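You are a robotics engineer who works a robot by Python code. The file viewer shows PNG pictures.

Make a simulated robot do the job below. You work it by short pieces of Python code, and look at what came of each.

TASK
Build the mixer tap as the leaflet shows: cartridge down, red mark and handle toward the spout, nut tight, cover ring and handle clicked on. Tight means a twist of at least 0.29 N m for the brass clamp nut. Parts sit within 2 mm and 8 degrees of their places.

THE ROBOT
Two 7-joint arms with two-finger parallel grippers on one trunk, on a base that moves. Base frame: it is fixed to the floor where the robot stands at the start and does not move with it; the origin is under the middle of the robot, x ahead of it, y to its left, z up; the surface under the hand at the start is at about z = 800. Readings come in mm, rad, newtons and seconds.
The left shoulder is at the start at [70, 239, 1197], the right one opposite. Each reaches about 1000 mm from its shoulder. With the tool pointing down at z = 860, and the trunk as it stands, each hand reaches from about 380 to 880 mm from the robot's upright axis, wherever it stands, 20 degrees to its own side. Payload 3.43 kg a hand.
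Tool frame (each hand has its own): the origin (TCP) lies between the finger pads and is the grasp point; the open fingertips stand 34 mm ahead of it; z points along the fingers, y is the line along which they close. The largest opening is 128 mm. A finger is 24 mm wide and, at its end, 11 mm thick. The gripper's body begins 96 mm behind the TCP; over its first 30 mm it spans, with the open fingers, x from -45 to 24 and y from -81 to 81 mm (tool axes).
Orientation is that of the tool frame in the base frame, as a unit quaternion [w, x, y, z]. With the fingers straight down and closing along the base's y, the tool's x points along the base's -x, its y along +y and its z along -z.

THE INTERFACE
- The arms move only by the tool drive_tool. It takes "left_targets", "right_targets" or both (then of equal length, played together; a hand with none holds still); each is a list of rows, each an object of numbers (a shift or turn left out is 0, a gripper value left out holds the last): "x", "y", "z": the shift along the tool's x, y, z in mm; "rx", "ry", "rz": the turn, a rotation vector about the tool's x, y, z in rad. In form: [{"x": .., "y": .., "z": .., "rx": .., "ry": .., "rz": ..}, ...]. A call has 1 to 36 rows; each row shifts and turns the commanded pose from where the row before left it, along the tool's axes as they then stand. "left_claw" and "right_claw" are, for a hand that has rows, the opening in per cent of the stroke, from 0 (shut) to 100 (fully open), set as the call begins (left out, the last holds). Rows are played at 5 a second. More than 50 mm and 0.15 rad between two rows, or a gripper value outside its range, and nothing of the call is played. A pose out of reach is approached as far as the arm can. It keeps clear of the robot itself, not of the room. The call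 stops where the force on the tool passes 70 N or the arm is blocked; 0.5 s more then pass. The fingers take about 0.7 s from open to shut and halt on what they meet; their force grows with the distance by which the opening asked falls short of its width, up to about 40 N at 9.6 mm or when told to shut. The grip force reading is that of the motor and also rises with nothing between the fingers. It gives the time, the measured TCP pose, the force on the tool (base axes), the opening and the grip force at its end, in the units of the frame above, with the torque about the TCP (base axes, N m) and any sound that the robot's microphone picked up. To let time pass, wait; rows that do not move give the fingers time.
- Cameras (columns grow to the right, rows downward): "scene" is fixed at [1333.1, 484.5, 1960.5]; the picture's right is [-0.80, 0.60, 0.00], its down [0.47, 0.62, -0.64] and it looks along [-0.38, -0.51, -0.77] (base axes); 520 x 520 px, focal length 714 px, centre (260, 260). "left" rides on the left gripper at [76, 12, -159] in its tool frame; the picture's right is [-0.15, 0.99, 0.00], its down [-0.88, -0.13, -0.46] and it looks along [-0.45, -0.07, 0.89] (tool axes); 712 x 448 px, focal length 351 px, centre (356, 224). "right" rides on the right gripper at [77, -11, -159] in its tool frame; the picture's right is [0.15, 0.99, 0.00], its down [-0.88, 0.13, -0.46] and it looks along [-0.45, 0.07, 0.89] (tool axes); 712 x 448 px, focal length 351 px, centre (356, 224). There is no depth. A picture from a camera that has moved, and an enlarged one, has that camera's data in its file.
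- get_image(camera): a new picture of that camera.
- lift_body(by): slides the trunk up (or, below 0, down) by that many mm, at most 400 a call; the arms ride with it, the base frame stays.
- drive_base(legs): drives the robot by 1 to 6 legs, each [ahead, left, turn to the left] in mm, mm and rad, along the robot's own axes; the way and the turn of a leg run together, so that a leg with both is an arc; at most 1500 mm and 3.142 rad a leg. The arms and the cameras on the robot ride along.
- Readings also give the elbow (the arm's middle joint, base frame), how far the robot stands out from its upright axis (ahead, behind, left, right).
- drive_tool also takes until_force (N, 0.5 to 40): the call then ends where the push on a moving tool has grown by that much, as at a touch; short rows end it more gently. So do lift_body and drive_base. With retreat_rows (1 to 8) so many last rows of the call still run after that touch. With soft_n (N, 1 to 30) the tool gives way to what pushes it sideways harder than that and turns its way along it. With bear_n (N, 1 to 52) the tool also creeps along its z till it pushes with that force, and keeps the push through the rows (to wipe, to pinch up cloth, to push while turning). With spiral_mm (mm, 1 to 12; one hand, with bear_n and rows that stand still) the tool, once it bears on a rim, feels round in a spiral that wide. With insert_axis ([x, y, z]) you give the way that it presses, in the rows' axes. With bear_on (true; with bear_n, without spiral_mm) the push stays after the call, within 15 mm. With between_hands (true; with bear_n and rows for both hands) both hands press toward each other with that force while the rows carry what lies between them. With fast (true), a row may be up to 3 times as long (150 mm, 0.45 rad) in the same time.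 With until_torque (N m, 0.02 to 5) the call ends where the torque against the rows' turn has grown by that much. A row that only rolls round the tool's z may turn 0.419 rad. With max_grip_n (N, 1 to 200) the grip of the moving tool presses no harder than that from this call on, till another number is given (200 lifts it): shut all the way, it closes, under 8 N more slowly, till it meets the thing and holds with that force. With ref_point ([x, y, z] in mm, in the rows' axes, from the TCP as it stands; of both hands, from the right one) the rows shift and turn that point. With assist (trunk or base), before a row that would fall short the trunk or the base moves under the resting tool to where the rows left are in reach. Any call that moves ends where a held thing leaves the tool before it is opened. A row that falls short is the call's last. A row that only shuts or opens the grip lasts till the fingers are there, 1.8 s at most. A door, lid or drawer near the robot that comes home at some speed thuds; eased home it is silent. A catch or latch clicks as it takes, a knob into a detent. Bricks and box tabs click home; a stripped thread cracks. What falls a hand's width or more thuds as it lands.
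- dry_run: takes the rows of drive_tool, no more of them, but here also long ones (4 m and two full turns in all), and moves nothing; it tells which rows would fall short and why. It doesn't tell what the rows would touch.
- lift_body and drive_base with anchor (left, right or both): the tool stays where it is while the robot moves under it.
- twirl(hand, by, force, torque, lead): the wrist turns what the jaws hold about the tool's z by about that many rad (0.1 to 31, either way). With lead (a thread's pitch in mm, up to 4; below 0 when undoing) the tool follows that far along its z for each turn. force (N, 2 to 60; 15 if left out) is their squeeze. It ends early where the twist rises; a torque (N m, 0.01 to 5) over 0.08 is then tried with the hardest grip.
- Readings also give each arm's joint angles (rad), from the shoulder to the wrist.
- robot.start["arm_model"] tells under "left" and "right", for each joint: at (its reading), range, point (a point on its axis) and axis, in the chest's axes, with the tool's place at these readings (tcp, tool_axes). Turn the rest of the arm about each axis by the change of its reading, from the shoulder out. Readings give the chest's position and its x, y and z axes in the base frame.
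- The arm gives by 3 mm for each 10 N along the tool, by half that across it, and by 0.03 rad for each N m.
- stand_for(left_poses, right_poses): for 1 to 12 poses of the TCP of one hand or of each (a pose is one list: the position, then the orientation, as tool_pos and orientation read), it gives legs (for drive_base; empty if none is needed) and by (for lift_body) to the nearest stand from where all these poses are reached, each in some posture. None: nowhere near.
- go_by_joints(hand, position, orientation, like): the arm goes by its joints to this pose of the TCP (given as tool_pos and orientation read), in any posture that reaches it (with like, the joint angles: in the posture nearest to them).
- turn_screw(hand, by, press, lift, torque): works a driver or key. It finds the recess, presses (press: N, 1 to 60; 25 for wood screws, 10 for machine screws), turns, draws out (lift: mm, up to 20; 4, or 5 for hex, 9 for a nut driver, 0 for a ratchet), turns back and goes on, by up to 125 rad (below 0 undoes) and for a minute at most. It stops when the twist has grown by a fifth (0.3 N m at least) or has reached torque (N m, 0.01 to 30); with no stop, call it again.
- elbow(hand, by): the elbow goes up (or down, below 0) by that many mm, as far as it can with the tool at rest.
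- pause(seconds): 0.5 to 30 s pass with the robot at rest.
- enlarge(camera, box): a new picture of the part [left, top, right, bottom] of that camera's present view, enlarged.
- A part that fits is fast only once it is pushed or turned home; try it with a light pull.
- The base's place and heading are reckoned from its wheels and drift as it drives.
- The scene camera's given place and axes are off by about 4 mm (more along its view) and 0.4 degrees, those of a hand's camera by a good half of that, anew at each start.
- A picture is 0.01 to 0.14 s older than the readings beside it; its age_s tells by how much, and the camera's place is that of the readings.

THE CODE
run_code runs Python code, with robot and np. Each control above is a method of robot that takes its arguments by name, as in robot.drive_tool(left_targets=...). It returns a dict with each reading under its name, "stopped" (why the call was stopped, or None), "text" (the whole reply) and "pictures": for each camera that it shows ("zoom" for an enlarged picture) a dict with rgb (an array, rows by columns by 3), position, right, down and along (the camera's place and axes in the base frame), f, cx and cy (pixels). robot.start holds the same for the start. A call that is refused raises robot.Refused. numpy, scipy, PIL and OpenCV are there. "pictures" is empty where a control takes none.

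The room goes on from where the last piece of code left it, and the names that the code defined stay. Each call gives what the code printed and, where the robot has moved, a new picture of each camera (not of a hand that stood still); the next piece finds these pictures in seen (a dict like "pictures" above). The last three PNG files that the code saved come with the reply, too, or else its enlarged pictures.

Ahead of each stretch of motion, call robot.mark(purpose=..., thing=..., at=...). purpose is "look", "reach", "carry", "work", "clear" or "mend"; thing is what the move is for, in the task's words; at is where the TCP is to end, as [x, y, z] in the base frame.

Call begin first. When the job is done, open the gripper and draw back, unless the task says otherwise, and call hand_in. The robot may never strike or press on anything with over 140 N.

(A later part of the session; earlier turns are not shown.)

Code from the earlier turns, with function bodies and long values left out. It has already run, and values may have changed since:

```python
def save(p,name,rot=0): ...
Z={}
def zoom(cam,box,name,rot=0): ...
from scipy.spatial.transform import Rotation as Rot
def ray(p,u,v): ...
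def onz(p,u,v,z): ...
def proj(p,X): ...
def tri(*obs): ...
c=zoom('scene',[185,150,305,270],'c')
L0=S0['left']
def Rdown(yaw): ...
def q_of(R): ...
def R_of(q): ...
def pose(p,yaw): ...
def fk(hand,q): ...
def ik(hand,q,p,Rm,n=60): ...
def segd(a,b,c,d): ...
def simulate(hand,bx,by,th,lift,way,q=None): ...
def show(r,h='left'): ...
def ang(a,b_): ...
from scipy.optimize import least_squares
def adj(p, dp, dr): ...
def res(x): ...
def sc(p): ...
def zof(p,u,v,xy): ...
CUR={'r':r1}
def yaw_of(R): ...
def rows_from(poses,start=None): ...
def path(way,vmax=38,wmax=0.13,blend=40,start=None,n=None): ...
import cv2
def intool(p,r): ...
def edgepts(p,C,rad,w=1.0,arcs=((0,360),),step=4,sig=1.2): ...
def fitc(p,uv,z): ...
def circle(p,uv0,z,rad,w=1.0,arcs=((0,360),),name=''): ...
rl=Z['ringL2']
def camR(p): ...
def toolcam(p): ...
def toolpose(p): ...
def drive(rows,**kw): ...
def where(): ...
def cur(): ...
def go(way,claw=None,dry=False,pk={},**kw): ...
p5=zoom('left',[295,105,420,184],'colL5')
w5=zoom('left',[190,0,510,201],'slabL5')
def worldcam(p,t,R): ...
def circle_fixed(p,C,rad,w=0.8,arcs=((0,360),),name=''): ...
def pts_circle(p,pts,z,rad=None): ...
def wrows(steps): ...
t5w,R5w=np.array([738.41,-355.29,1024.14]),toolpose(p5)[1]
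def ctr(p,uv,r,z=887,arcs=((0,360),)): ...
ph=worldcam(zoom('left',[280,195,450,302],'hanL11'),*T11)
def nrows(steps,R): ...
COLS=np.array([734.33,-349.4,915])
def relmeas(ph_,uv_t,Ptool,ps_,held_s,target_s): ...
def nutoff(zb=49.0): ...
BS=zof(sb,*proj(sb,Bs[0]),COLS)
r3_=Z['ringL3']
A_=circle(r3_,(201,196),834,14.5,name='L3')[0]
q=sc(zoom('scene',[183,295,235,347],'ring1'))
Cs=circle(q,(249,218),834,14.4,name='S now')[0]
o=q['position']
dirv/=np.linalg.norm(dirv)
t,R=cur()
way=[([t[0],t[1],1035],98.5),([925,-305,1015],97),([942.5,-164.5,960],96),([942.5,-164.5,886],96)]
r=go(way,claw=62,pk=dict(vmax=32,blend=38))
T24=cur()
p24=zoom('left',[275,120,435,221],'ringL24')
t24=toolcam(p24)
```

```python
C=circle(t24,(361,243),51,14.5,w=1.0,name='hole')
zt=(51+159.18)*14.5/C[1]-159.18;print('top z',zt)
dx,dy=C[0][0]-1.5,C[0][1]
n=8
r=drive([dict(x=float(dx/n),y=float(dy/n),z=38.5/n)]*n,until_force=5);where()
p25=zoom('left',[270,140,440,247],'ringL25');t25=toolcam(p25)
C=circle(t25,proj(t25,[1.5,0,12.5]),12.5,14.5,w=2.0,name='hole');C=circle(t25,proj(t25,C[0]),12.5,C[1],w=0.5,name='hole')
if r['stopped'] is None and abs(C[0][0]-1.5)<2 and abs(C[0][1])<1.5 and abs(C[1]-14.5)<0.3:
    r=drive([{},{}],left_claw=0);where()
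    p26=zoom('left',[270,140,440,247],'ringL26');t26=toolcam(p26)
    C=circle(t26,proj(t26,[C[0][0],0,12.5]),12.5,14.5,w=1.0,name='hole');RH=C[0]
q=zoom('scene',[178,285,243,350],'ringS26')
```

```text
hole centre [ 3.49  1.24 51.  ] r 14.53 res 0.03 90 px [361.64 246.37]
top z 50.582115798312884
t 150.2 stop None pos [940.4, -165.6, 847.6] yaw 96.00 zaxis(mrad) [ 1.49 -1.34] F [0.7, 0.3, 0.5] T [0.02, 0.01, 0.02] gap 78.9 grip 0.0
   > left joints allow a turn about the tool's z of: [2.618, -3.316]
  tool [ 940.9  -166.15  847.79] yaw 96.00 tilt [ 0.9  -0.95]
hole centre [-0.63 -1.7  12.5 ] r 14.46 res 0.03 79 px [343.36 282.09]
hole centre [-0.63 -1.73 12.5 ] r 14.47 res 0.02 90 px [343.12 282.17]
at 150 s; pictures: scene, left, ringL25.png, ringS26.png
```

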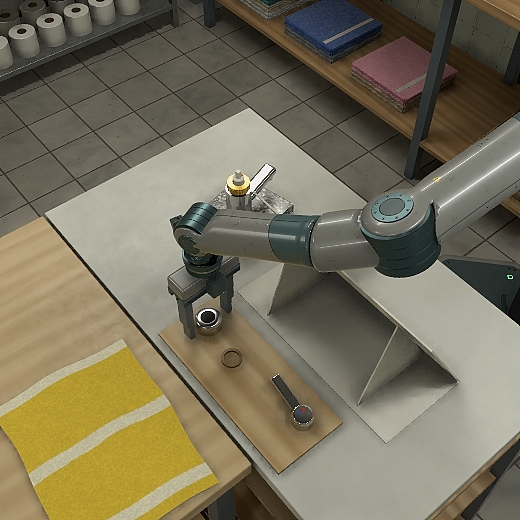

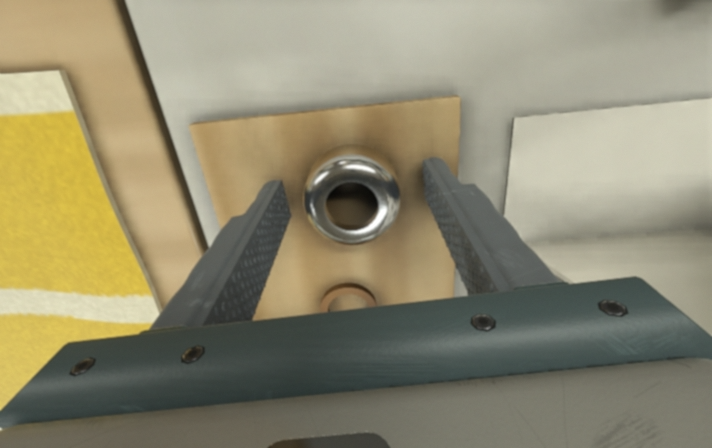

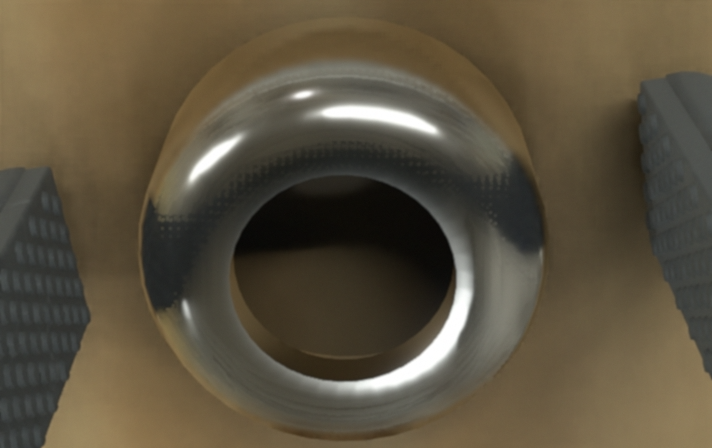

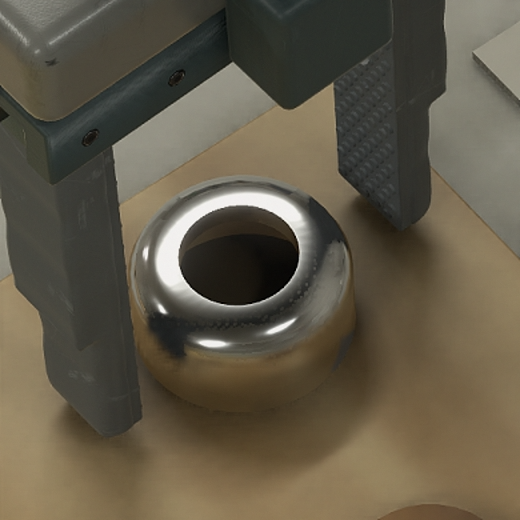

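```python
r=drive([dict(x=-2.1,y=-1.6)])
r=drive([{},{}],left_claw=0);where()
p26=zoom('left',[270,140,440,247],'ringL26');t26=toolcam(p26)
C=circle(t26,proj(t26,[1.2,0,12.8]),12.8,14.5,w=1.8,name='hole');C=circle(t26,proj(t26,C[0]),12.8,14.5,w=0.5,name='hole');RH=C[0]
q=zoom('scene',[178,285,243,350],'ringS26')
```

```text
t 150.8 stop None pos [941.4, -164.5, 847.4] yaw 96.00 zaxis(mrad) [ 1.49 -1.34] F [0.7, -0.3, -0.7] T [-0.01, 0.01, 0.0] gap 78.9 grip 0.1
   > left joints allow a turn about the tool's z of: [2.618, -3.316]
t 151.8 stop None pos [941.8, -164.5, 847.2] yaw 96.00 zaxis(mrad) [ 1.49 -1.34] F [0.8, 0.0, 0.9] T [-0.02, -0.03, 0.01] gap 52.9 grip 39.9
   > left joints allow a turn about the tool's z of: [2.618, -3.316]
  tool [ 942.17 -164.68  848.39] yaw 96.03 tilt [ 0.31 -0.22]
hole centre [ 1.29 -0.09 12.8 ] r 14.48 res 0.00 90 px [353.54 265.92]
hole centre [ 1.3 -0.1 12.8] r 14.48 res 0.02 90 px [353.51 265.84]
at 152 s; pictures: scene, left, ringL26.png, ringS26.png
```

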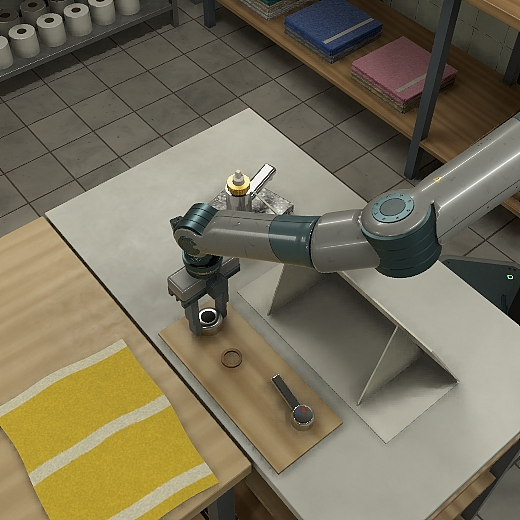

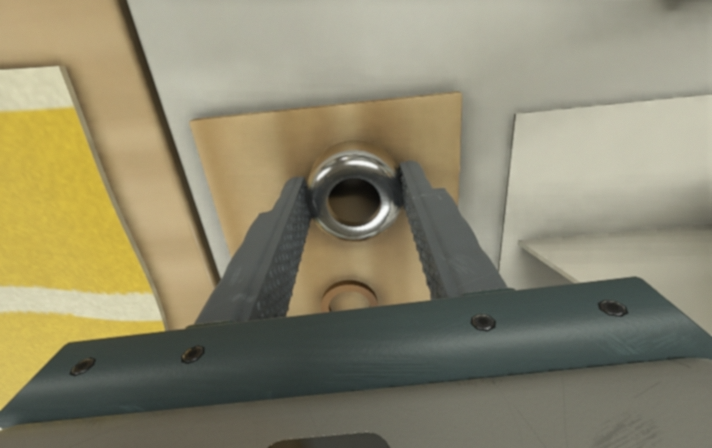

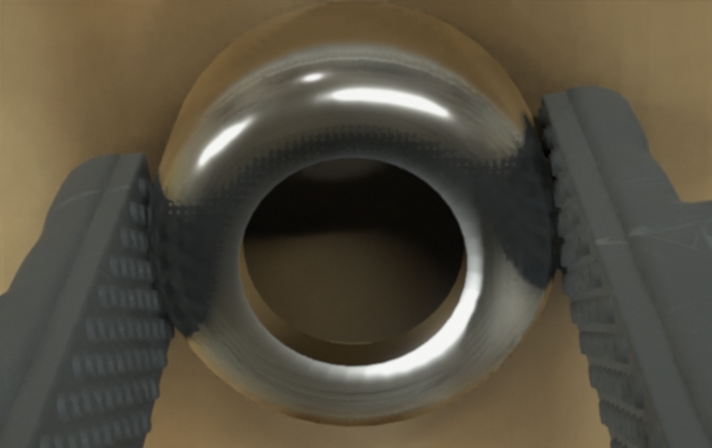

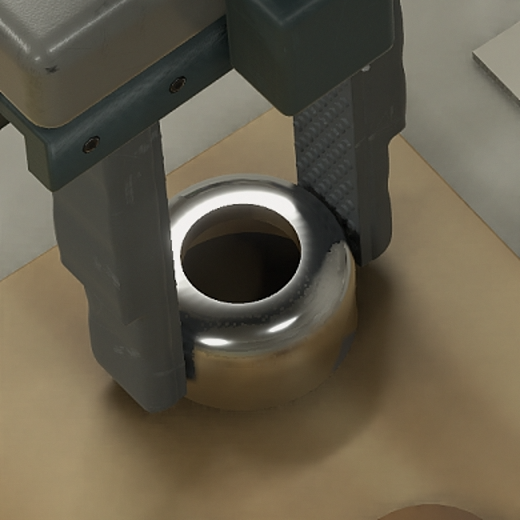

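```python
t,R=cur()
way=[([t[0],t[1],960],96),([920,-305,1020],86),([736.6,-352.7,1028],75),([736.6,-352.7,972],75)]
robot.mark(purpose='carry',thing='cover ring',at=[736.6,-352.7,948])
st=cur()
for p_,R_ in path(way,start=st,vmax=28,blend=38)[-7:]:print(p_)
rows=rows_from(path(way[:-1]+[([736.6,-352.7,994],75)],start=st,vmax=30,blend=38)+[(np.array([736.6,-352.7,z]),Rdown(75)) for z in (986,979,974,972)],start=st)
r=drive(rows);where()
p27=zoom('left',[270,125,440,232],'ringL27');t27=toolcam(p27)
C=circle(t27,proj(t27,RH),12.8,14.5,w=0.8,name='hole')
q27=zoom('scene',[208,148,268,208],'ringS27')
```

```text
[ 824.3  -329.89 1024.17]
[ 798.39 -336.63 1025.3 ]
[ 772.47 -343.37 1026.43]
[ 747.29 -349.92 1021.69]
[ 736.6 -352.7  998.8]
[ 736.6  -352.7   980.93]
[ 736.6 -352.7  972. ]
t 157.2 stop None pos [738.0, -354.3, 971.0] yaw 74.89 zaxis(mrad) [-0.37 -2.8 ] F [-0.3, -0.1, 0.1] T [0.02, 0.0, -0.02] gap 52.9 grip 40.4
   > left joints allow a turn about the tool's z of: [2.793, -3.142]
  tool [ 737.74 -353.15  970.94] yaw 74.89 tilt [ 0.57 -2.76]
hole centre [ 1.27 -0.07 12.8 ] r 14.54 res 0.05 90 px [353.75 328.79]
at 157 s; pictures: scene, left, ringL27.png, ringS27.png
```

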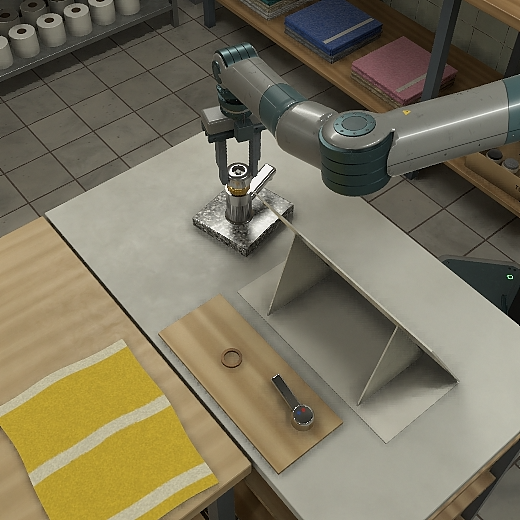

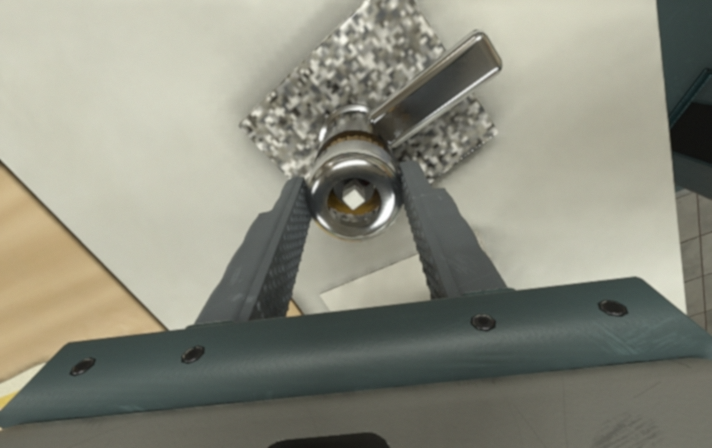

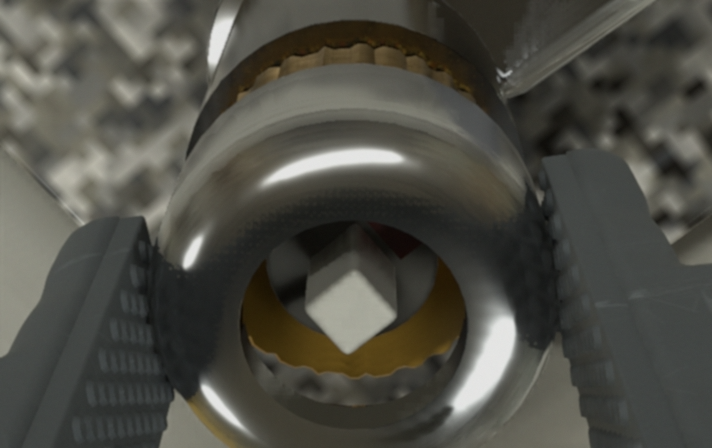

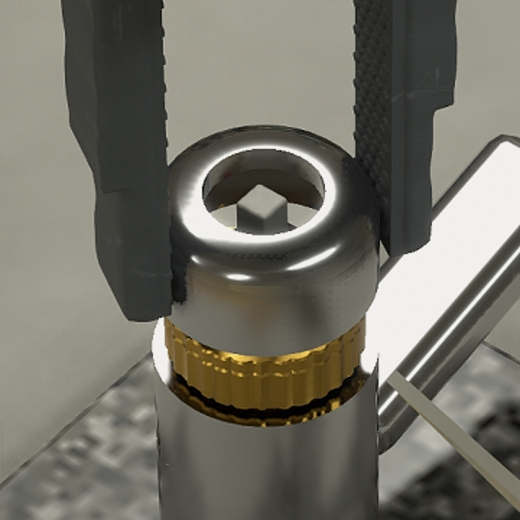

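```python
s27=sc(q27)
Ns=circle(s27,(264,192),951,14.4,w=1.0,name='ring hole S')[0]
B=circle(t27,proj(t27,pts_circle(t27,[(188,150),(225,75),(350,19),(450,48),(490,85)],62,26.87)),62,26.87,w=0.8,arcs=((-70,45),),name='body')[0]
B=circle_fixed(t27,B,26.87,w=0.5,arcs=((-70,45),))
rel=relmeas(p27,proj(t27,B),RH,s27,Ns,BS)
print('stem',onz(t27,351,307,15))
Rb=circle(t27,proj(t27,[1.3,0,39]),39,27,w=0.8,arcs=((-55,45),),name='ring bottom')[0]
Rs=circle_fixed(s27,pts_circle(s27,[(170,316),(210,346),(270,356),(330,343),(370,305)],925,26.9),26.9,w=0.6,arcs=((0,125),),name='ring bottom S')
relmeas(p27,proj(t27,B),circle_fixed(t27,Rb,26.9,w=0.5,arcs=((-55,45),)),s27,Rs,BS)
```

```text
ring hole S centre [ 732.6 -351.   951. ] r 14.52 res 0.08 90 px [264.   191.71]
body centre [ 2.83  0.12 62.  ] r 26.86 res 0.03 29 px [354.93 193.33]
 [ 2.83  0.14 62.  ] res 0.03 39
scene shift [ 3.05 -6.42  3.88] target [ 737.25 -355.48  907.02] [0.1, 0.1] rel [ -0.25  -1.02 -51.13] tool [ 0.92  0.04 51.13]
stem [ 3.39 -0.12 15.  ]
ring bottom centre [ 1.55  0.05 39.  ] r 27.28 res 0.04 25 px [355.14 253.3 ]
ring bottom S [ 733.45 -350.04  925.  ] res 0.12 42
 [ 1.96 -0.01 39.  ] res 0.04 34
scene shift [ 2.57 -7.14  4.67] target [ 737.05 -355.84  908.25] [0.07, 0.07] rel [ -0.21  -0.69 -23.69] tool [ 0.66  0.05 23.69]
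at 157 s; pictures: none, as the robot has not moved
```

```python
def ringoff(zb,zs):
    p=zoom('left',[270,125,440,232],'ringL');tt=toolcam(p)
    q=sc(zoom('scene',[208,148,268,208],'ringS'))
    B=circle_fixed(tt,[1.8,0,zb],26.87,w=1.5,arcs=((-65,45),),name='body');B=circle_fixed(tt,B,26.87,w=0.5,arcs=((-65,45),),name='body')
    N=circle_fixed(q,[COLS[0],COLS[1],zs],14.5,w=1.8,arcs=((-30,150),),name='hole S');N=circle_fixed(q,N,14.5,w=0.6,name='hole S')
    return cur()[1].inv().apply(relmeas(p,proj(tt,B),RH,q,N,BS))
r=drive([dict(x=0.5,y=0.05,z=2.2),dict(x=0.5,y=0.05,z=2.2)]);where()
o=ringoff(57.6,949.5)
if np.linalg.norm(o[:2])<1.5:
    r=drive([dict(x=float(o[0])+0.1,y=float(o[1]),z=0.3),dict(z=0.7)]+[dict(z=1.5)]*2+[dict(z=2.5)]*4+[dict(z=1.3)]*7,until_force=5);where()
    p=zoom('left',[270,125,440,232],'ringL');q=zoom('scene',[208,148,268,208],'ringS')
```

```text
t 158.0 stop None pos [737.1, -353.4, 966.5] yaw 74.98 zaxis(mrad) [-0.37 -2.8 ] F [0.1, -0.1, 1.0] T [0.01, 0.0, -0.02] gap 52.9 grip 39.6
   > left joints allow a turn about the tool's z of: [2.793, -3.142]
  tool [ 736.99 -353.09  966.69] yaw 75.04 tilt [-0.86 -3.61]
body [ 2.21 -0.09 57.6 ] res 0.03 37
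body [ 2.23 -0.07 57.6 ] res 0.04 37
hole S [ 733.95 -348.89  949.5 ] res 0.06 60
hole S [ 734.01 -348.95  949.5 ] res 0.08 120
scene shift [ 2.47 -6.01  3.85] target [ 736.78 -354.92  907.17] [0.1, 0.1] rel [  0.05  -0.51 -46.72] tool [ 0.3  -0.17 46.72]
t 161.6 stop stopped in row 15 (left hand): the force on the tool changed by as much as was asked; the commanded pose now lies on the row's line, as far along as the tool got pos [737.7, -353.3, 947.2] yaw 74.89 zaxis(mrad) [-0.37 -2.8 ] F [0.0, -1.2, 0.8] T [0.04, 0.01, -0.02] gap 52.9 grip 40.5
   > left joints allow a turn about the tool's z of: [2.793, -3.142]
   > heard: snap
   > stopped in row 15 (left hand): the force on the tool changed by as much as was asked; the commanded pose now lies on the row's line, as far along as the tool got
  tool [ 737.33 -353.7   947.18] yaw 74.94 tilt [-0.03 -1.95]
at 162 s; pictures: scene, left, ringL.png, ringS.png
```

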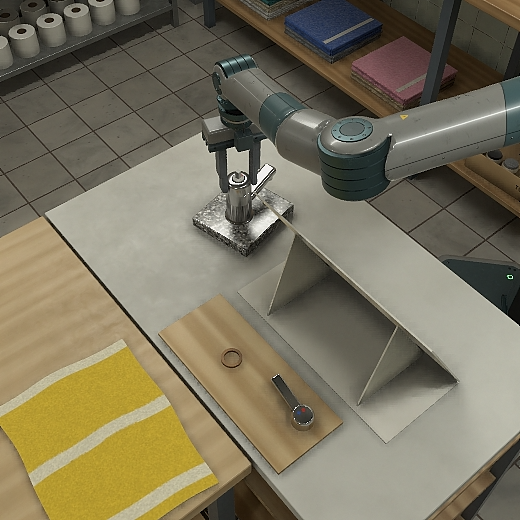

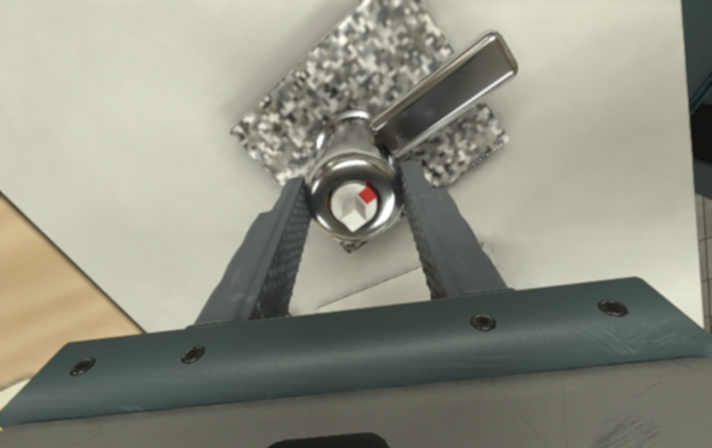

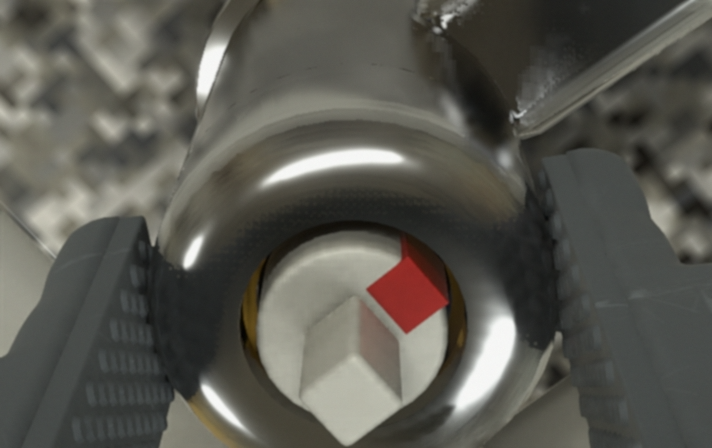

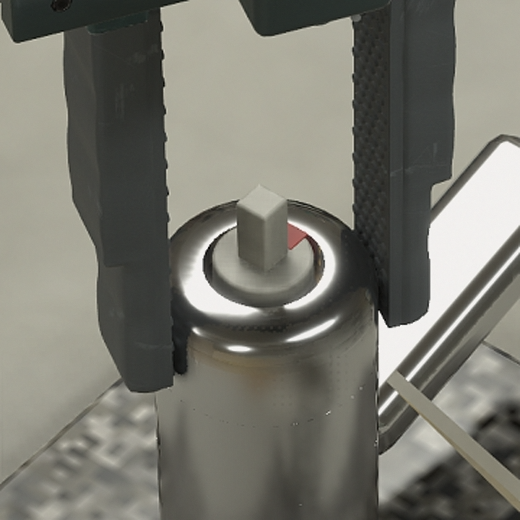

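```python
robot.mark(purpose='work',thing='cover ring',at=[737,-353.5,947])
r=drive([dict(z=1.6),dict(z=1.6),{},{}]);print(r.get('left_mean force'))
r=drive([dict(z=-1.6),dict(z=-1.6),dict(z=-1.4),{},{}]);print(r.get('left_mean force'));where()
q=zoom('scene',[208,148,268,208],'ringS')
```

```text
t 162.5 stop None pos [737.6, -353.3, 947.2] yaw 74.89 zaxis(mrad) [ 1.22 -1.59] F [1.3, 2.8, 4.3] T [0.05, 0.03, -0.04] gap 52.9 grip 39.9
   > left joints allow a turn about the tool's z of: [2.793, -3.142]
[1.04, 0.84, 4.31]
t 163.6 stop None pos [737.7, -353.4, 947.2] yaw 74.89 zaxis(mrad) [0. 0.] F [-2.6, 1.2, -5.5] T [-0.01, 0.02, 0.0] gap 52.9 grip 39.7
   > left joints allow a turn about the tool's z of: [2.793, -3.142]
[-1.91, 0.53, -4.42]
  tool [ 737.37 -353.76  947.19] yaw 74.94 tilt [-0.23 -0.27]
at 164 s; pictures: scene, ringS.png
```

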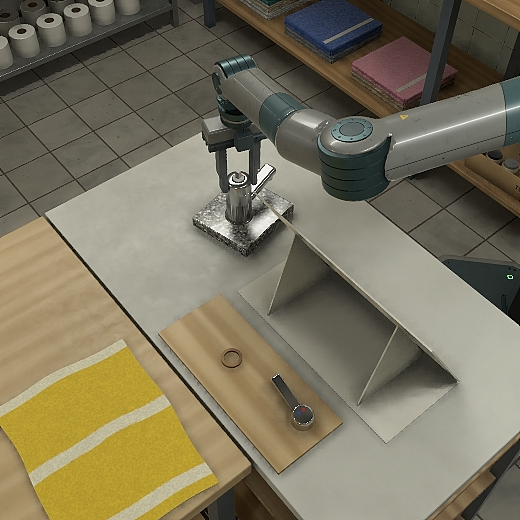

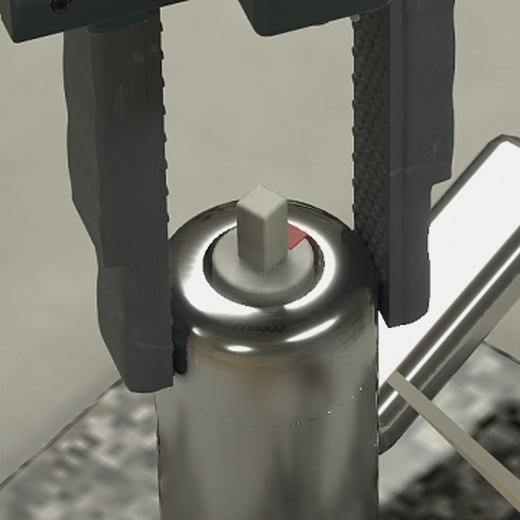

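```python
hs=sc(zoom('scene',[258,367,328,437],'han1'))
h13=Z['hanL13'];save(h13,'hanL13.png')
def blob(p,col,near=None):
    im=p['rgb'].astype(float);R_,G_,B_=im[...,0],im[...,1],im[...,2]
    m=((R_>2.0*G_)&(R_>2.0*B_)&(R_>70)) if col=='r' else ((B_>1.6*R_)&(B_>60))
    n,lab,st,ce=cv2.connectedComponentsWithStats(m.astype(np.uint8));i=1+st[1:,4].argmax();return ce[i]+0.5
for col in 'rb':
    print(col,tri((ph,*blob(ph,col)),(h13,*blob(h13,col))),onz(hs,*blob(hs,col),836),onz(ph,*blob(ph,col),836),onz(h13,*blob(h13,col),836))
for p in(hs,ph,h13):print('dots',ang(onz(p,*blob(p,'r'),836),onz(p,*blob(p,'b'),836)))
print('hub',onz(ph,191,250,836),onz(hs,337,351,836))
print('lever',ang(onz(hs,337,351,836),onz(hs,129,72,836)),ang(onz(ph,292,272,836),onz(ph,662,255,836)))
Cs=onz(hs,337,351,836);o=hs['position'];dirv=(o-Cs)[:2];dirv/=np.linalg.norm(dirv);print('bottom',zof(hs,331,480,Cs[:2]+dirv*22))
Ls=sc(Z['leaf0'])
print('leaf top',onz(Ls,424,341,1058),onz(sc(c),297,181,1058),onz(L0,471,229,1058),onz(L0,15,301,1058))
for z in (1020,1030,1040,1050):print(z,onz(Ls,424,341,z),onz(L0,471,229,z),'gusset',onz(Ls,356,294,z))
```

```text
r (array([915.72,  95.67, 832.48]), [0.26, 0.26]) [916.62 102.99 836.  ] [917.61  95.   836.  ] [918.37  94.53 836.  ]
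b (array([925.64,  95.52, 832.24]), [0.26, 0.26]) [926.43 102.77 836.  ] [927.52  94.82 836.  ] [928.25  94.3  836.  ]
dots (np.float64(-1.3280454196420393), np.float64(9.81123730634799))
dots (np.float64(-1.0217525658555247), np.float64(9.9067241410237))
dots (np.float64(-1.3292824567441364), np.float64(9.887209475913446))
hub [923.66 100.55 836.  ] [921.74 109.27 836.  ]
lever (np.float64(-93.47250837575682), np.float64(87.29074327702415)) (np.float64(-97.28470527688975), np.float64(67.41648795828202))
bottom [935.72 126.32 815.13]
leaf top [ 785.33  223.59 1058.  ] [ 805.56 -195.66 1058.  ] [ 792.05  203.69 1058.  ] [ 807.03 -226.53 1058.  ]
1020 [ 762.54  210.46 1020.  ] [ 814.06  214.76 1020.  ] gusset [ 774.79  148.17 1020.  ]
1030 [ 768.54  213.92 1030.  ] [ 808.27  211.85 1030.  ] gusset [ 780.66  152.29 1030.  ]
1040 [ 774.54  217.37 1040.  ] [ 802.48  208.94 1040.  ] gusset [ 786.52  156.42 1040.  ]
1050 [ 780.53  220.83 1050.  ] [ 796.69  206.02 1050.  ] gusset [ 792.39  160.54 1050.  ]
at 164 s; pictures: han1.png, hanL13.png
```

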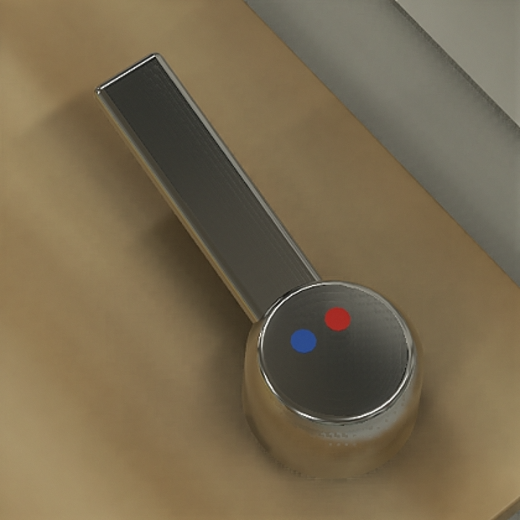

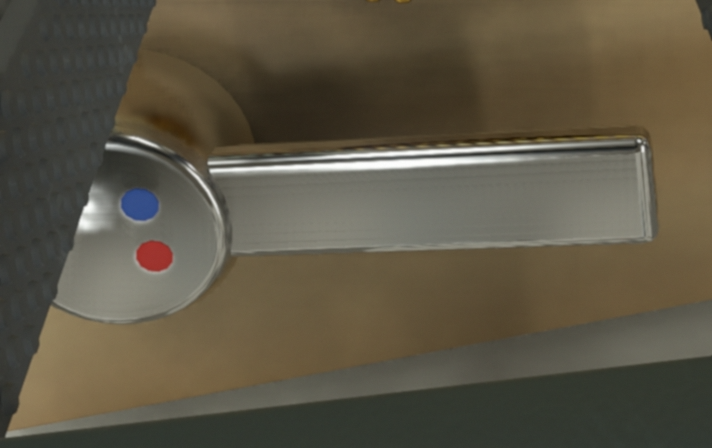

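```python
robot.mark(purpose='clear',thing='cover ring',at=[737,-353.5,1020])
r=drive([dict(z=1.0)],left_claw=56)
t,R=cur()
way=[([t[0],t[1],1030],75),([935,-305,1025],80),([930,70,1000],88),([920,102,950],88.8),([920,102,882],88.8)]
go(way,dry=True)
robot.mark(purpose='reach',thing='handle',at=[920,102,847])
r=go(way,pk=dict(vmax=34,blend=38))
T28=cur();p28=zoom('left',[230,20,490,224],'hanL28');t28=toolcam(p28)
p28b=zoom('left',[285,125,425,213],'hanL28b')
```

```text
t 165.1 stop None pos [738.1, -353.0, 947.3] yaw 74.98 zaxis(mrad) [0. 0.] F [0.4, -0.4, -1.4] T [0.01, 0.0, 0.01] gap 71.9 grip 0.1
   > left joints allow a turn about the tool's z of: [2.793, -3.142]
22 every row is in reach
t 171.2 stop None pos [918.2, 102.0, 880.6] yaw 89.03 zaxis(mrad) [-0.02 -2.83] F [0.3, -0.3, -0.5] T [0.01, 0.01, 0.0] gap 71.9 grip 0.0
   > left joints allow a turn about the tool's z of: [2.269, -3.491]
  rows 25 elbow [713.0, 333.7, 1267.7] [1.293, 1.379, -1.745, 1.546, -1.616, 1.117, -0.632]
  tool [918.13 102.36 881.26] yaw 88.95 tilt [-0.57 -3.31]
at 171 s; pictures: scene, left, hanL28.png, hanL28b.png
```

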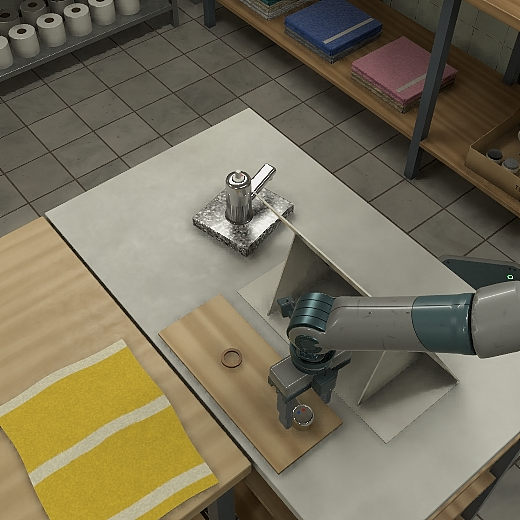

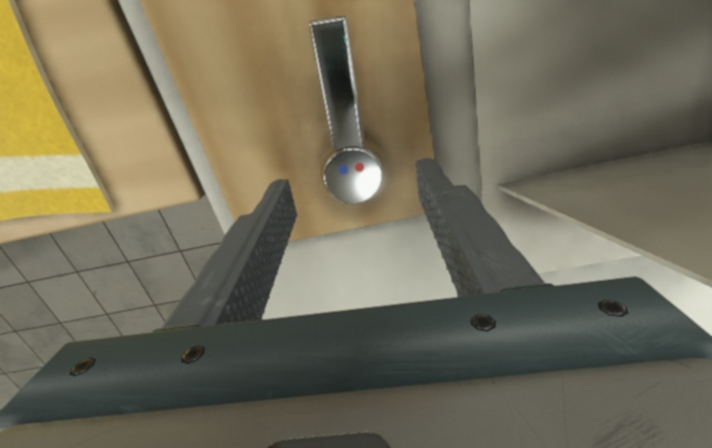

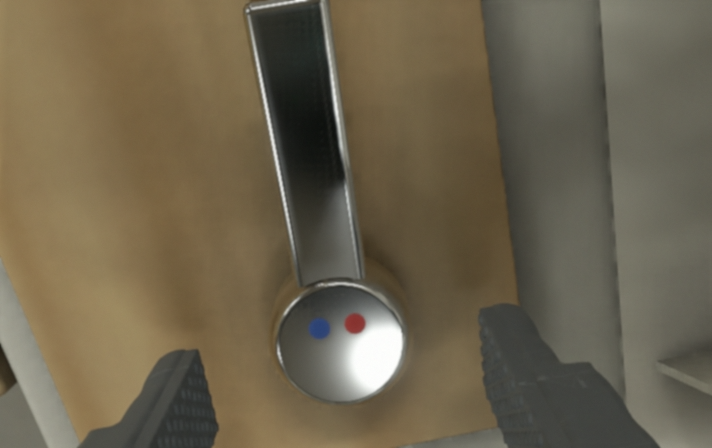

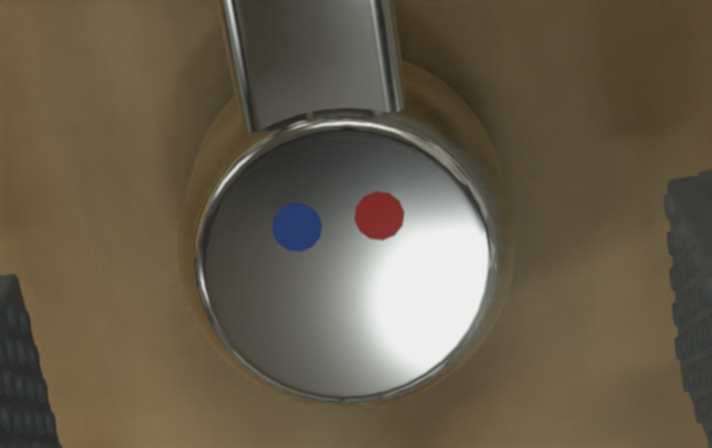

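```python
def dots(p,z):
    tt=toolcam(p);o=[]
    for col in 'rb':
        C=onz(tt,*blob(tt,col),z);uv=edgepts(tt,C,3.0,0.6);x,e=fitc(tt,uv,z);o.append(np.r_[x[:2],z])
    a_,d=ang(o[1],o[0]);m=(o[0]+o[1])/2;print('dots mid',m,'angle %.2f'%(a_-90),'spacing %.3f'%d);return m,a_-90,d
tb=toolcam(p28b);m28=dots(p28b,49.5)
H=circle(tb,(346,260),49.5,17.2,w=0.8,name='top flat')[0];print(m28[0]-H)
w28=worldcam(p28b,*T28);print(tri((w28,*blob(w28,'r')),(h13,*blob(h13,'r'))))
n=8
r=drive([dict(x=float((H[0]-1.5)/n*0.7),y=float(H[1]/n),z=34.5/n)]*n,until_force=5);where()
p29=zoom('left',[285,150,425,238],'hanL29');t29=toolcam(p29);m29=dots(p29,15)
H=circle(t29,proj(t29,m29[0]-(m28[0]-H)),15,17.2,w=0.8,name='top flat')[0]
q=zoom('scene',[268,378,338,448],'hanS29')
```

```text
dots mid [ 8.91 -0.96 49.5 ] angle 0.13 spacing 10.131
top flat centre [ 3.32 -0.97 49.5 ] r 17.53 res 0.08 90 px [344.93 265.15]
[5.59 0.01 0.  ]
(array([914.02,  95.47, 829.11]), [1.25, 1.25])
t 173.4 stop None pos [919.6, 98.9, 847.1] yaw 89.03 zaxis(mrad) [-0.02 -2.83] F [-0.1, -0.3, -0.1] T [0.02, 0.0, 0.04] gap 71.9 grip 0.1
   > left joints allow a turn about the tool's z of: [2.269, -3.491]
  tool [919.89  98.82 847.09] yaw 88.94 tilt [-0.6  -2.91]
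dots mid [ 6.28  0.59 15.  ] angle 0.07 spacing 10.072
top flat centre [ 0.66  0.3  15.  ] r 17.52 res 0.08 90 px [357.65 268.95]
at 173 s; pictures: scene, left, hanL29.png, hanS29.png
```

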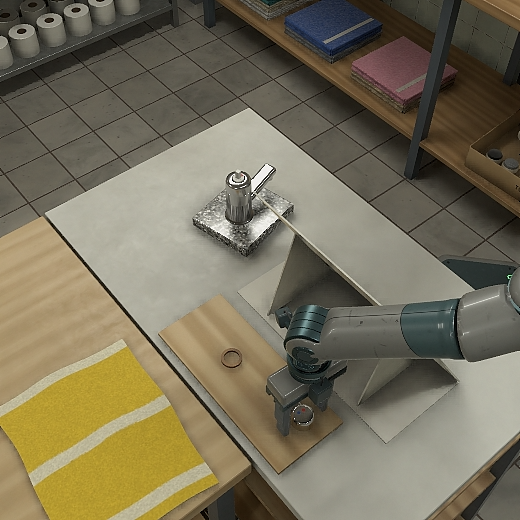

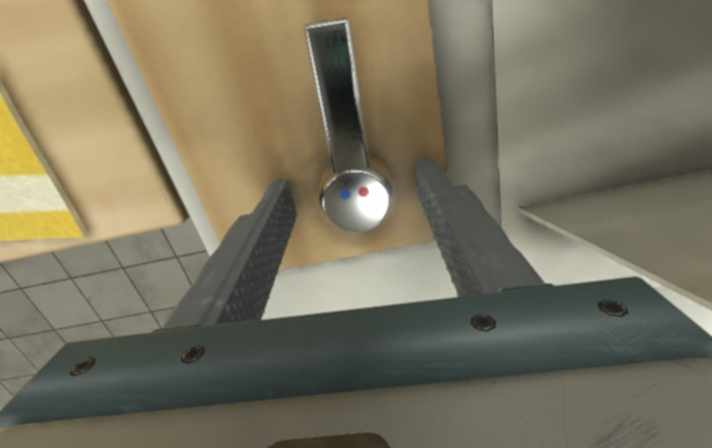

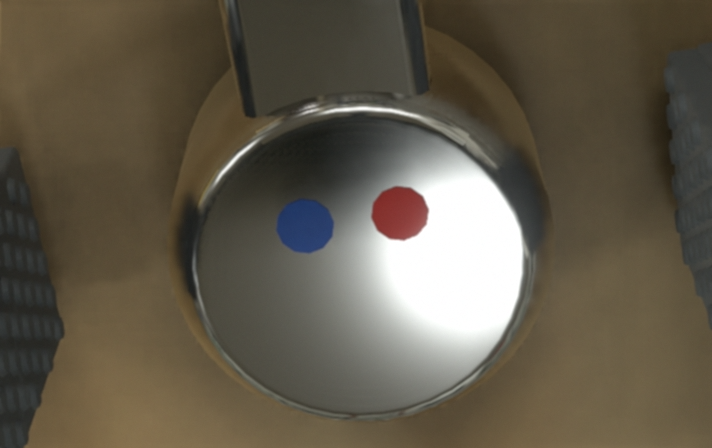

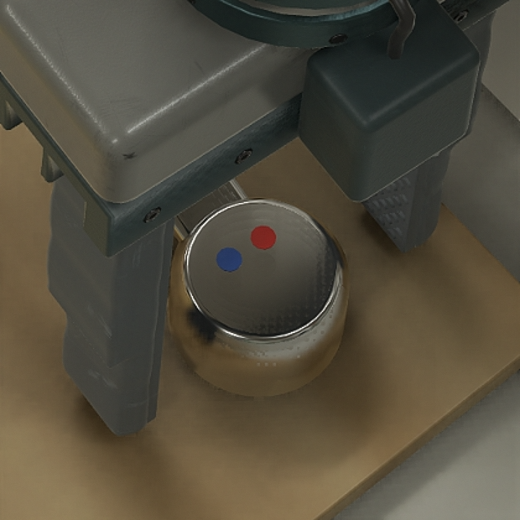

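```python
r=drive([dict(x=-0.3,y=0.5,z=1.3)],until_force=4)
r=drive([{},{}],left_claw=0);where()
p30=zoom('left',[285,150,425,238],'hanL30');m30=dots(p30,13)
p30w=robot.enlarge(camera='left',box=[230,0,490,240])['pictures']['zoom']
assert 38<r['left_finger_gap']<46 and abs(m30[1])<3
t,R=cur()
way=[([t[0],t[1],960],88.9),([940,40,1000],85),([935,-315,1022],55),([737,-353.3,1028],16.5),([737,-353.3,1003],16.5)]
go(way,dry=True)
robot.mark(purpose='carry',thing='handle',at=[737,-353.3,975])
r=go(way,pk=dict(vmax=30,blend=38))
p31=zoom('left',[285,150,425,238],'hanL31');m31=dots(p31,13)
p31b=zoom('left',[260,90,450,209],'hanL31b')
q31=zoom('scene',[205,135,275,205],'hanS31')
```

```text
t 174.2 stop None pos [920.0, 98.5, 846.4] yaw 89.03 zaxis(mrad) [-0.05 -5.66] F [0.0, -0.7, -0.5] T [0.0, -0.02, 0.02] gap 71.9 grip 0.1
   > left joints allow a turn about the tool's z of: [2.269, -3.491]
t 175.2 stop None pos [920.2, 98.6, 846.1] yaw 89.03 zaxis(mrad) [-1.45 -4.23] F [0.2, -0.3, 0.8] T [0.04, -0.03, 0.01] gap 39.6 grip 39.9
   > left joints allow a turn about the tool's z of: [2.269, -3.491]
  tool [919.29 100.07 845.91] yaw 89.01 tilt [-1.69 -4.01]
dots mid [ 6.82 -0.06 13.  ] angle -0.05 spacing 10.049
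22 every row is in reach
t 181.8 stop None pos [734.2, -352.3, 1002.1] yaw 16.55 zaxis(mrad) [ 4.24 -1.4 ] F [-0.2, 0.1, -0.7] T [0.0, 0.05, -0.01] gap 39.6 grip 40.0
   > left joints allow a turn about the tool's z of: [1.745, -4.014]
  rows 27 elbow [758.6, -13.0, 1280.0] [1.539, 0.55, -1.67, 1.522, -1.6, 1.45, -1.103]
  tool [ 733.89 -352.46 1002.9 ] yaw 16.51 tilt [ 4.49 -0.09]
dots mid [ 6.79 -0.04 13.  ] angle 0.07 spacing 10.052
at 182 s; pictures: scene, left, hanL31.png, hanL31b.png, hanS31.png
```

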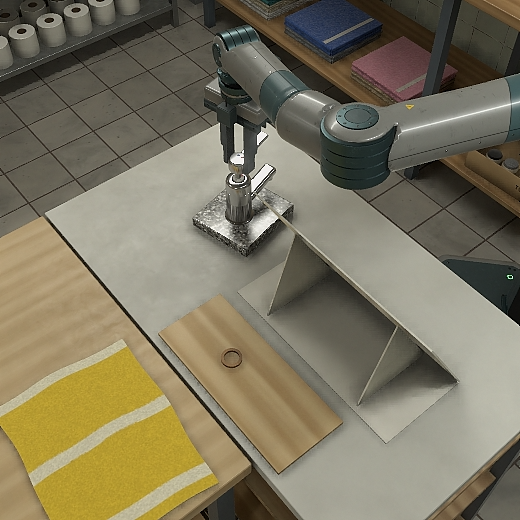

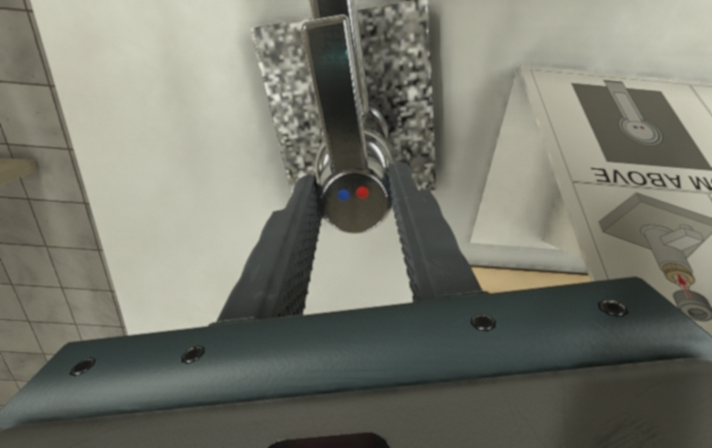

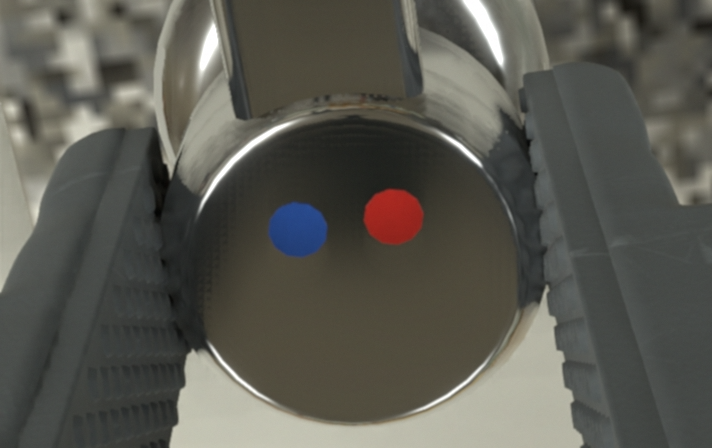

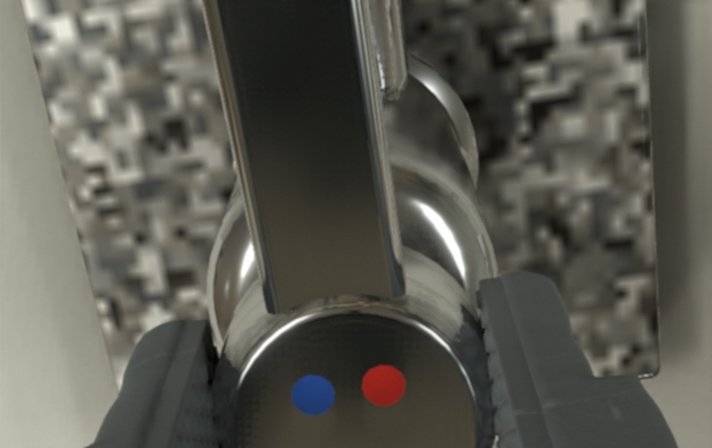

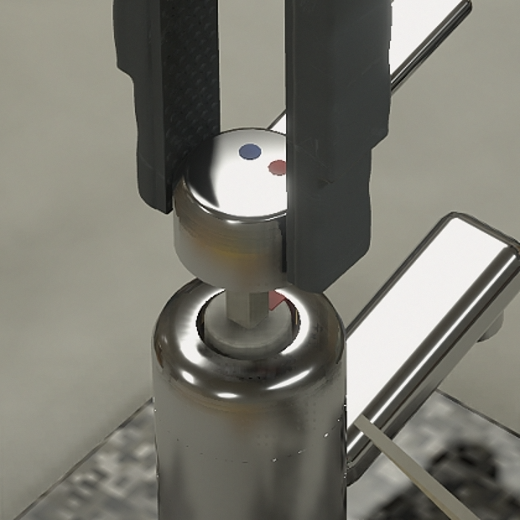

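```python
ref=worldcam(w5,t5w,R5w);ZSL=823.0
COLW=onz(worldcam(p5,t5w,R5w),359.7,270.7,920.5)
def gray(p): return cv2.cvtColor(p['rgb'],cv2.COLOR_RGB2GRAY)
mask=np.zeros((448,712),np.uint8)
cv2.fillPoly(mask,[np.array([(172,70),(272,55),(288,240),(280,350),(240,370)]),np.array([(410,35),(515,18),(528,385),(475,385),(460,240),(425,200)])],255)
F0=cv2.goodFeaturesToTrack(gray(ref),400,0.02,6,mask=mask).reshape(-1,2)
FX=np.array([onz(ref,u+.5,v+.5,ZSL) for u,v in F0])
def slabpose():
    t,R=cur();p=robot.enlarge(camera='left',box=[190,0,510,201])['pictures']['zoom']
    for it in range(2):
        w=worldcam(p,t,R);Hm,_=cv2.findHomography(F0,(proj(w,FX)-.5).astype(np.float32))
        back=cv2.warpPerspective(gray(p),Hm,(712,448),flags=cv2.INTER_CUBIC|cv2.WARP_INVERSE_MAP)
        g0=gray(ref).astype(float);bk=back.astype(float);mm=mask>0
        bk=np.clip((bk-bk[mm].mean())/bk[mm].std()*g0[mm].std()+g0[mm].mean(),0,255).astype(np.uint8)
        F1,ok,err=cv2.calcOpticalFlowPyrLK(gray(ref),bk,F0,None,winSize=(17,17),maxLevel=1)
        ok=(ok.ravel()==1)&(err.ravel()<np.percentile(err,75));U=cv2.perspectiveTransform(F1[ok][None],Hm)[0]+.5
        s=least_squares(lambda x:(proj(worldcam(p,t+x[:3],Rot.from_rotvec(x[3:]/300)*R),FX[ok])-U).ravel(),np.zeros(6),loss='cauchy',f_scale=0.3)
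        t=t+s.x[:3];R=Rot.from_rotvec(s.x[3:]/300)*R
    print('slab pose',t,'yaw %.2f'%yaw_of(R),R.as_matrix()[:2,2]*1000,'res %.2f'%np.median(np.abs(s.fun)),ok.sum());return t,R
# stem relative to the body axis, after tightening
t23=toolcam(Z['nutL23']);R23=toolpose(Z['nutL23'])[1]
Bd=circle(t23,proj(t23,[2,0.3,39.5]),39.5,26.87,w=1.2,arcs=((-80,80),),name='body23')
Wh=circle(t23,proj(t23,pts_circle(t23,[(246,335),(258,385),(290,420),(440,395),(415,418)],11.3,12)),11.3,12,w=0.6,arcs=((115,150),(205,255)),name='white23')
print('mark dir',yaw_of(R23)+180-ang(onz(t23,411,363,11),onz(t23,468,348,11))[0],yaw_of(R23)+180-ang(onz(t23,411,363,11),onz(t23,393,301,11))[0]-90)
sq=sc(Z['nutS23']);print('stem S',zof(sq,264,86,COLS)-COLS)
t,R=slabpose()
for dz in(0,35):print(R.inv().apply(COLW+[0,0,dz]-t))
t31=toolcam(p31)
H=circle(t31,proj(t31,[1.2,-0.1,13]),13,17.5,w=0.6,name='top flat')[0]
Hb=circle(t31,proj(t31,[1.2,-0.1,16]),16,20.3,w=1.2,arcs=((110,145),(220,260)),name='silh')[0]
q32=zoom('scene',[219,146,255,182],'hanS32')
```

```text
body23 centre [ 3.32  0.43 39.5 ] r 26.92 res 0.03 40 px [355.87 249.48]
white23 centre [ 2.77  0.14 11.3 ] r 11.96 res 0.02 22 px [353.24 342.94]
mark dir 196.56606811776481 196.00011290142186
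stem S [-0.14  0.09 35.38]
slab pose [ 734.54 -352.38 1003.17] yaw 16.64 [ 6.42 -1.6 ] res 0.07 300
[ 0.4  -0.71 82.67]
[ 0.21 -0.83 47.67]
top flat centre [ 0.88 -0.   13.  ] r 17.38 res 0.13 90 px [354.45 275.01]
silh centre [ 5.72  0.57 16.  ] r 22.54 res 0.19 19 px [353.16 221.25]
at 182 s; pictures: hanS32.png
```

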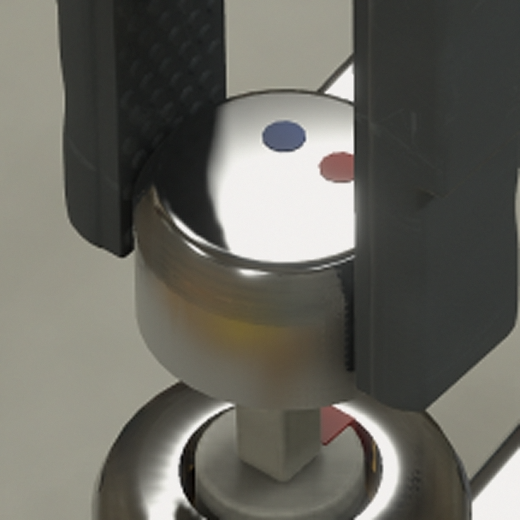

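```python
STEM=COLW+[0.15,0.45,35.3];HUB=np.array([1.1,-0.02,36.5])
def stemoff():
    t,R=slabpose();o=R.inv().apply(STEM-t)-HUB;print('stem from hub',o);return o
r=drive([dict(x=-0.4,y=-0.15,z=3.5),dict(x=-0.4,y=-0.15,z=3.3),dict(x=-0.3,y=-0.1,z=2.2)],until_force=4);where()
o=stemoff()
q33=zoom('scene',[219,146,255,182],'hanS33')
```

```text
t 182.9 stop None pos [735.8, -351.9, 993.3] yaw 16.55 zaxis(mrad) [ 4.24 -1.4 ] F [0.6, 0.1, -0.4] T [-0.01, -0.05, -0.03] gap 39.6 grip 39.6
   > left joints allow a turn about the tool's z of: [1.745, -4.014]
  tool [ 735.52 -352.26  993.01] yaw 16.55 tilt [ 4.71 -0.98]
slab pose [ 736.15 -352.3   992.36] yaw 16.66 [ 6.45 -1.99] res 0.09 300
stem from hub [ 0.33 -0.07  0.06]
at 183 s; pictures: scene, left, hanS33.png
```

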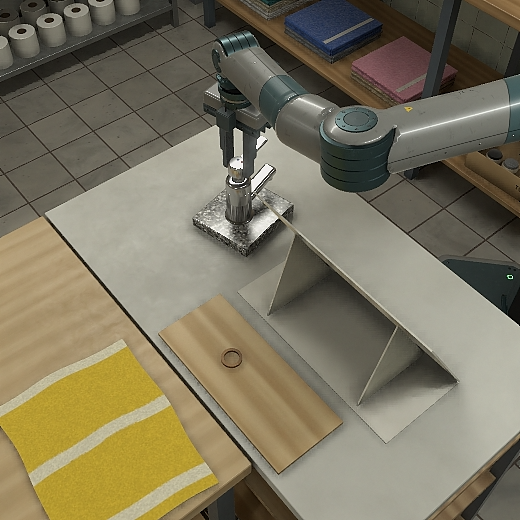

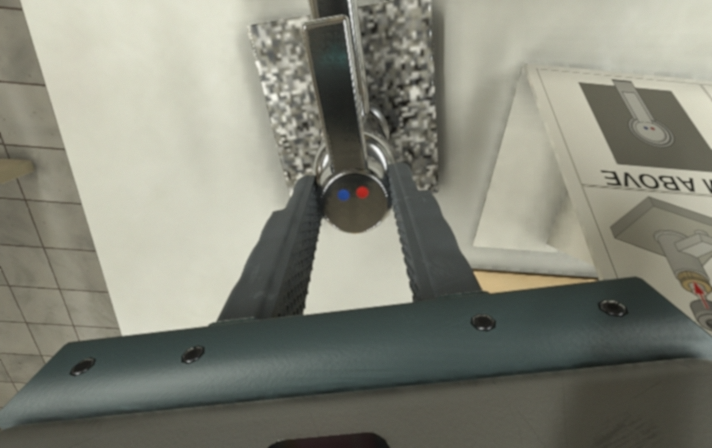

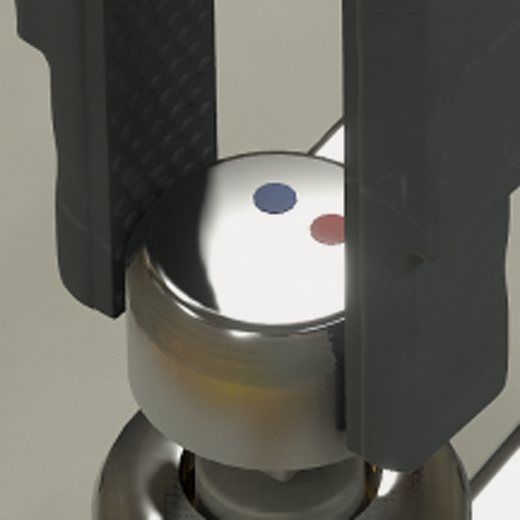

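```python
r=drive([dict(x=0.45,y=0.05),dict(z=1.0),dict(z=1.2),dict(z=1.6)]+[dict(z=2.2,x=0.02)]*4+[dict(z=1.4)]*7,until_force=6);where()
o=stemoff()
p34=zoom('left',[285,150,425,238],'hanL34');m34=dots(p34,13)
q34=zoom('scene',[214,150,262,198],'hanS34')
```

```text
t 186.4 stop stopped in row 15 (left hand): the force on the tool changed by as much as was asked; the commanded pose now lies on the row's line, as far along as the tool got pos [737.2, -353.9, 974.3] yaw 16.44 zaxis(mrad) [ 0.29 -1.98] F [0.6, 0.2, -2.2] T [-0.04, 0.15, -0.01] gap 39.7 grip 40.1
   > left joints allow a turn about the tool's z of: [1.745, -4.189]
   > heard: snap
   > stopped in row 15 (left hand): the force on the tool changed by as much as was asked; the commanded pose now lies on the row's line, as far along as the tool got
  tool [ 736.12 -353.6   974.68] yaw 16.44 tilt [-0.19 -1.11]
slab pose [ 736.05 -352.88  974.78] yaw 16.66 [ 1.77 -1.8 ] res 0.10 297
stem from hub [ -0.12   0.37 -17.52]
dots mid [ 6.74 -0.05 13.  ] angle 0.13 spacing 10.054
at 186 s; pictures: scene, left, hanL34.png, hanS34.png
```

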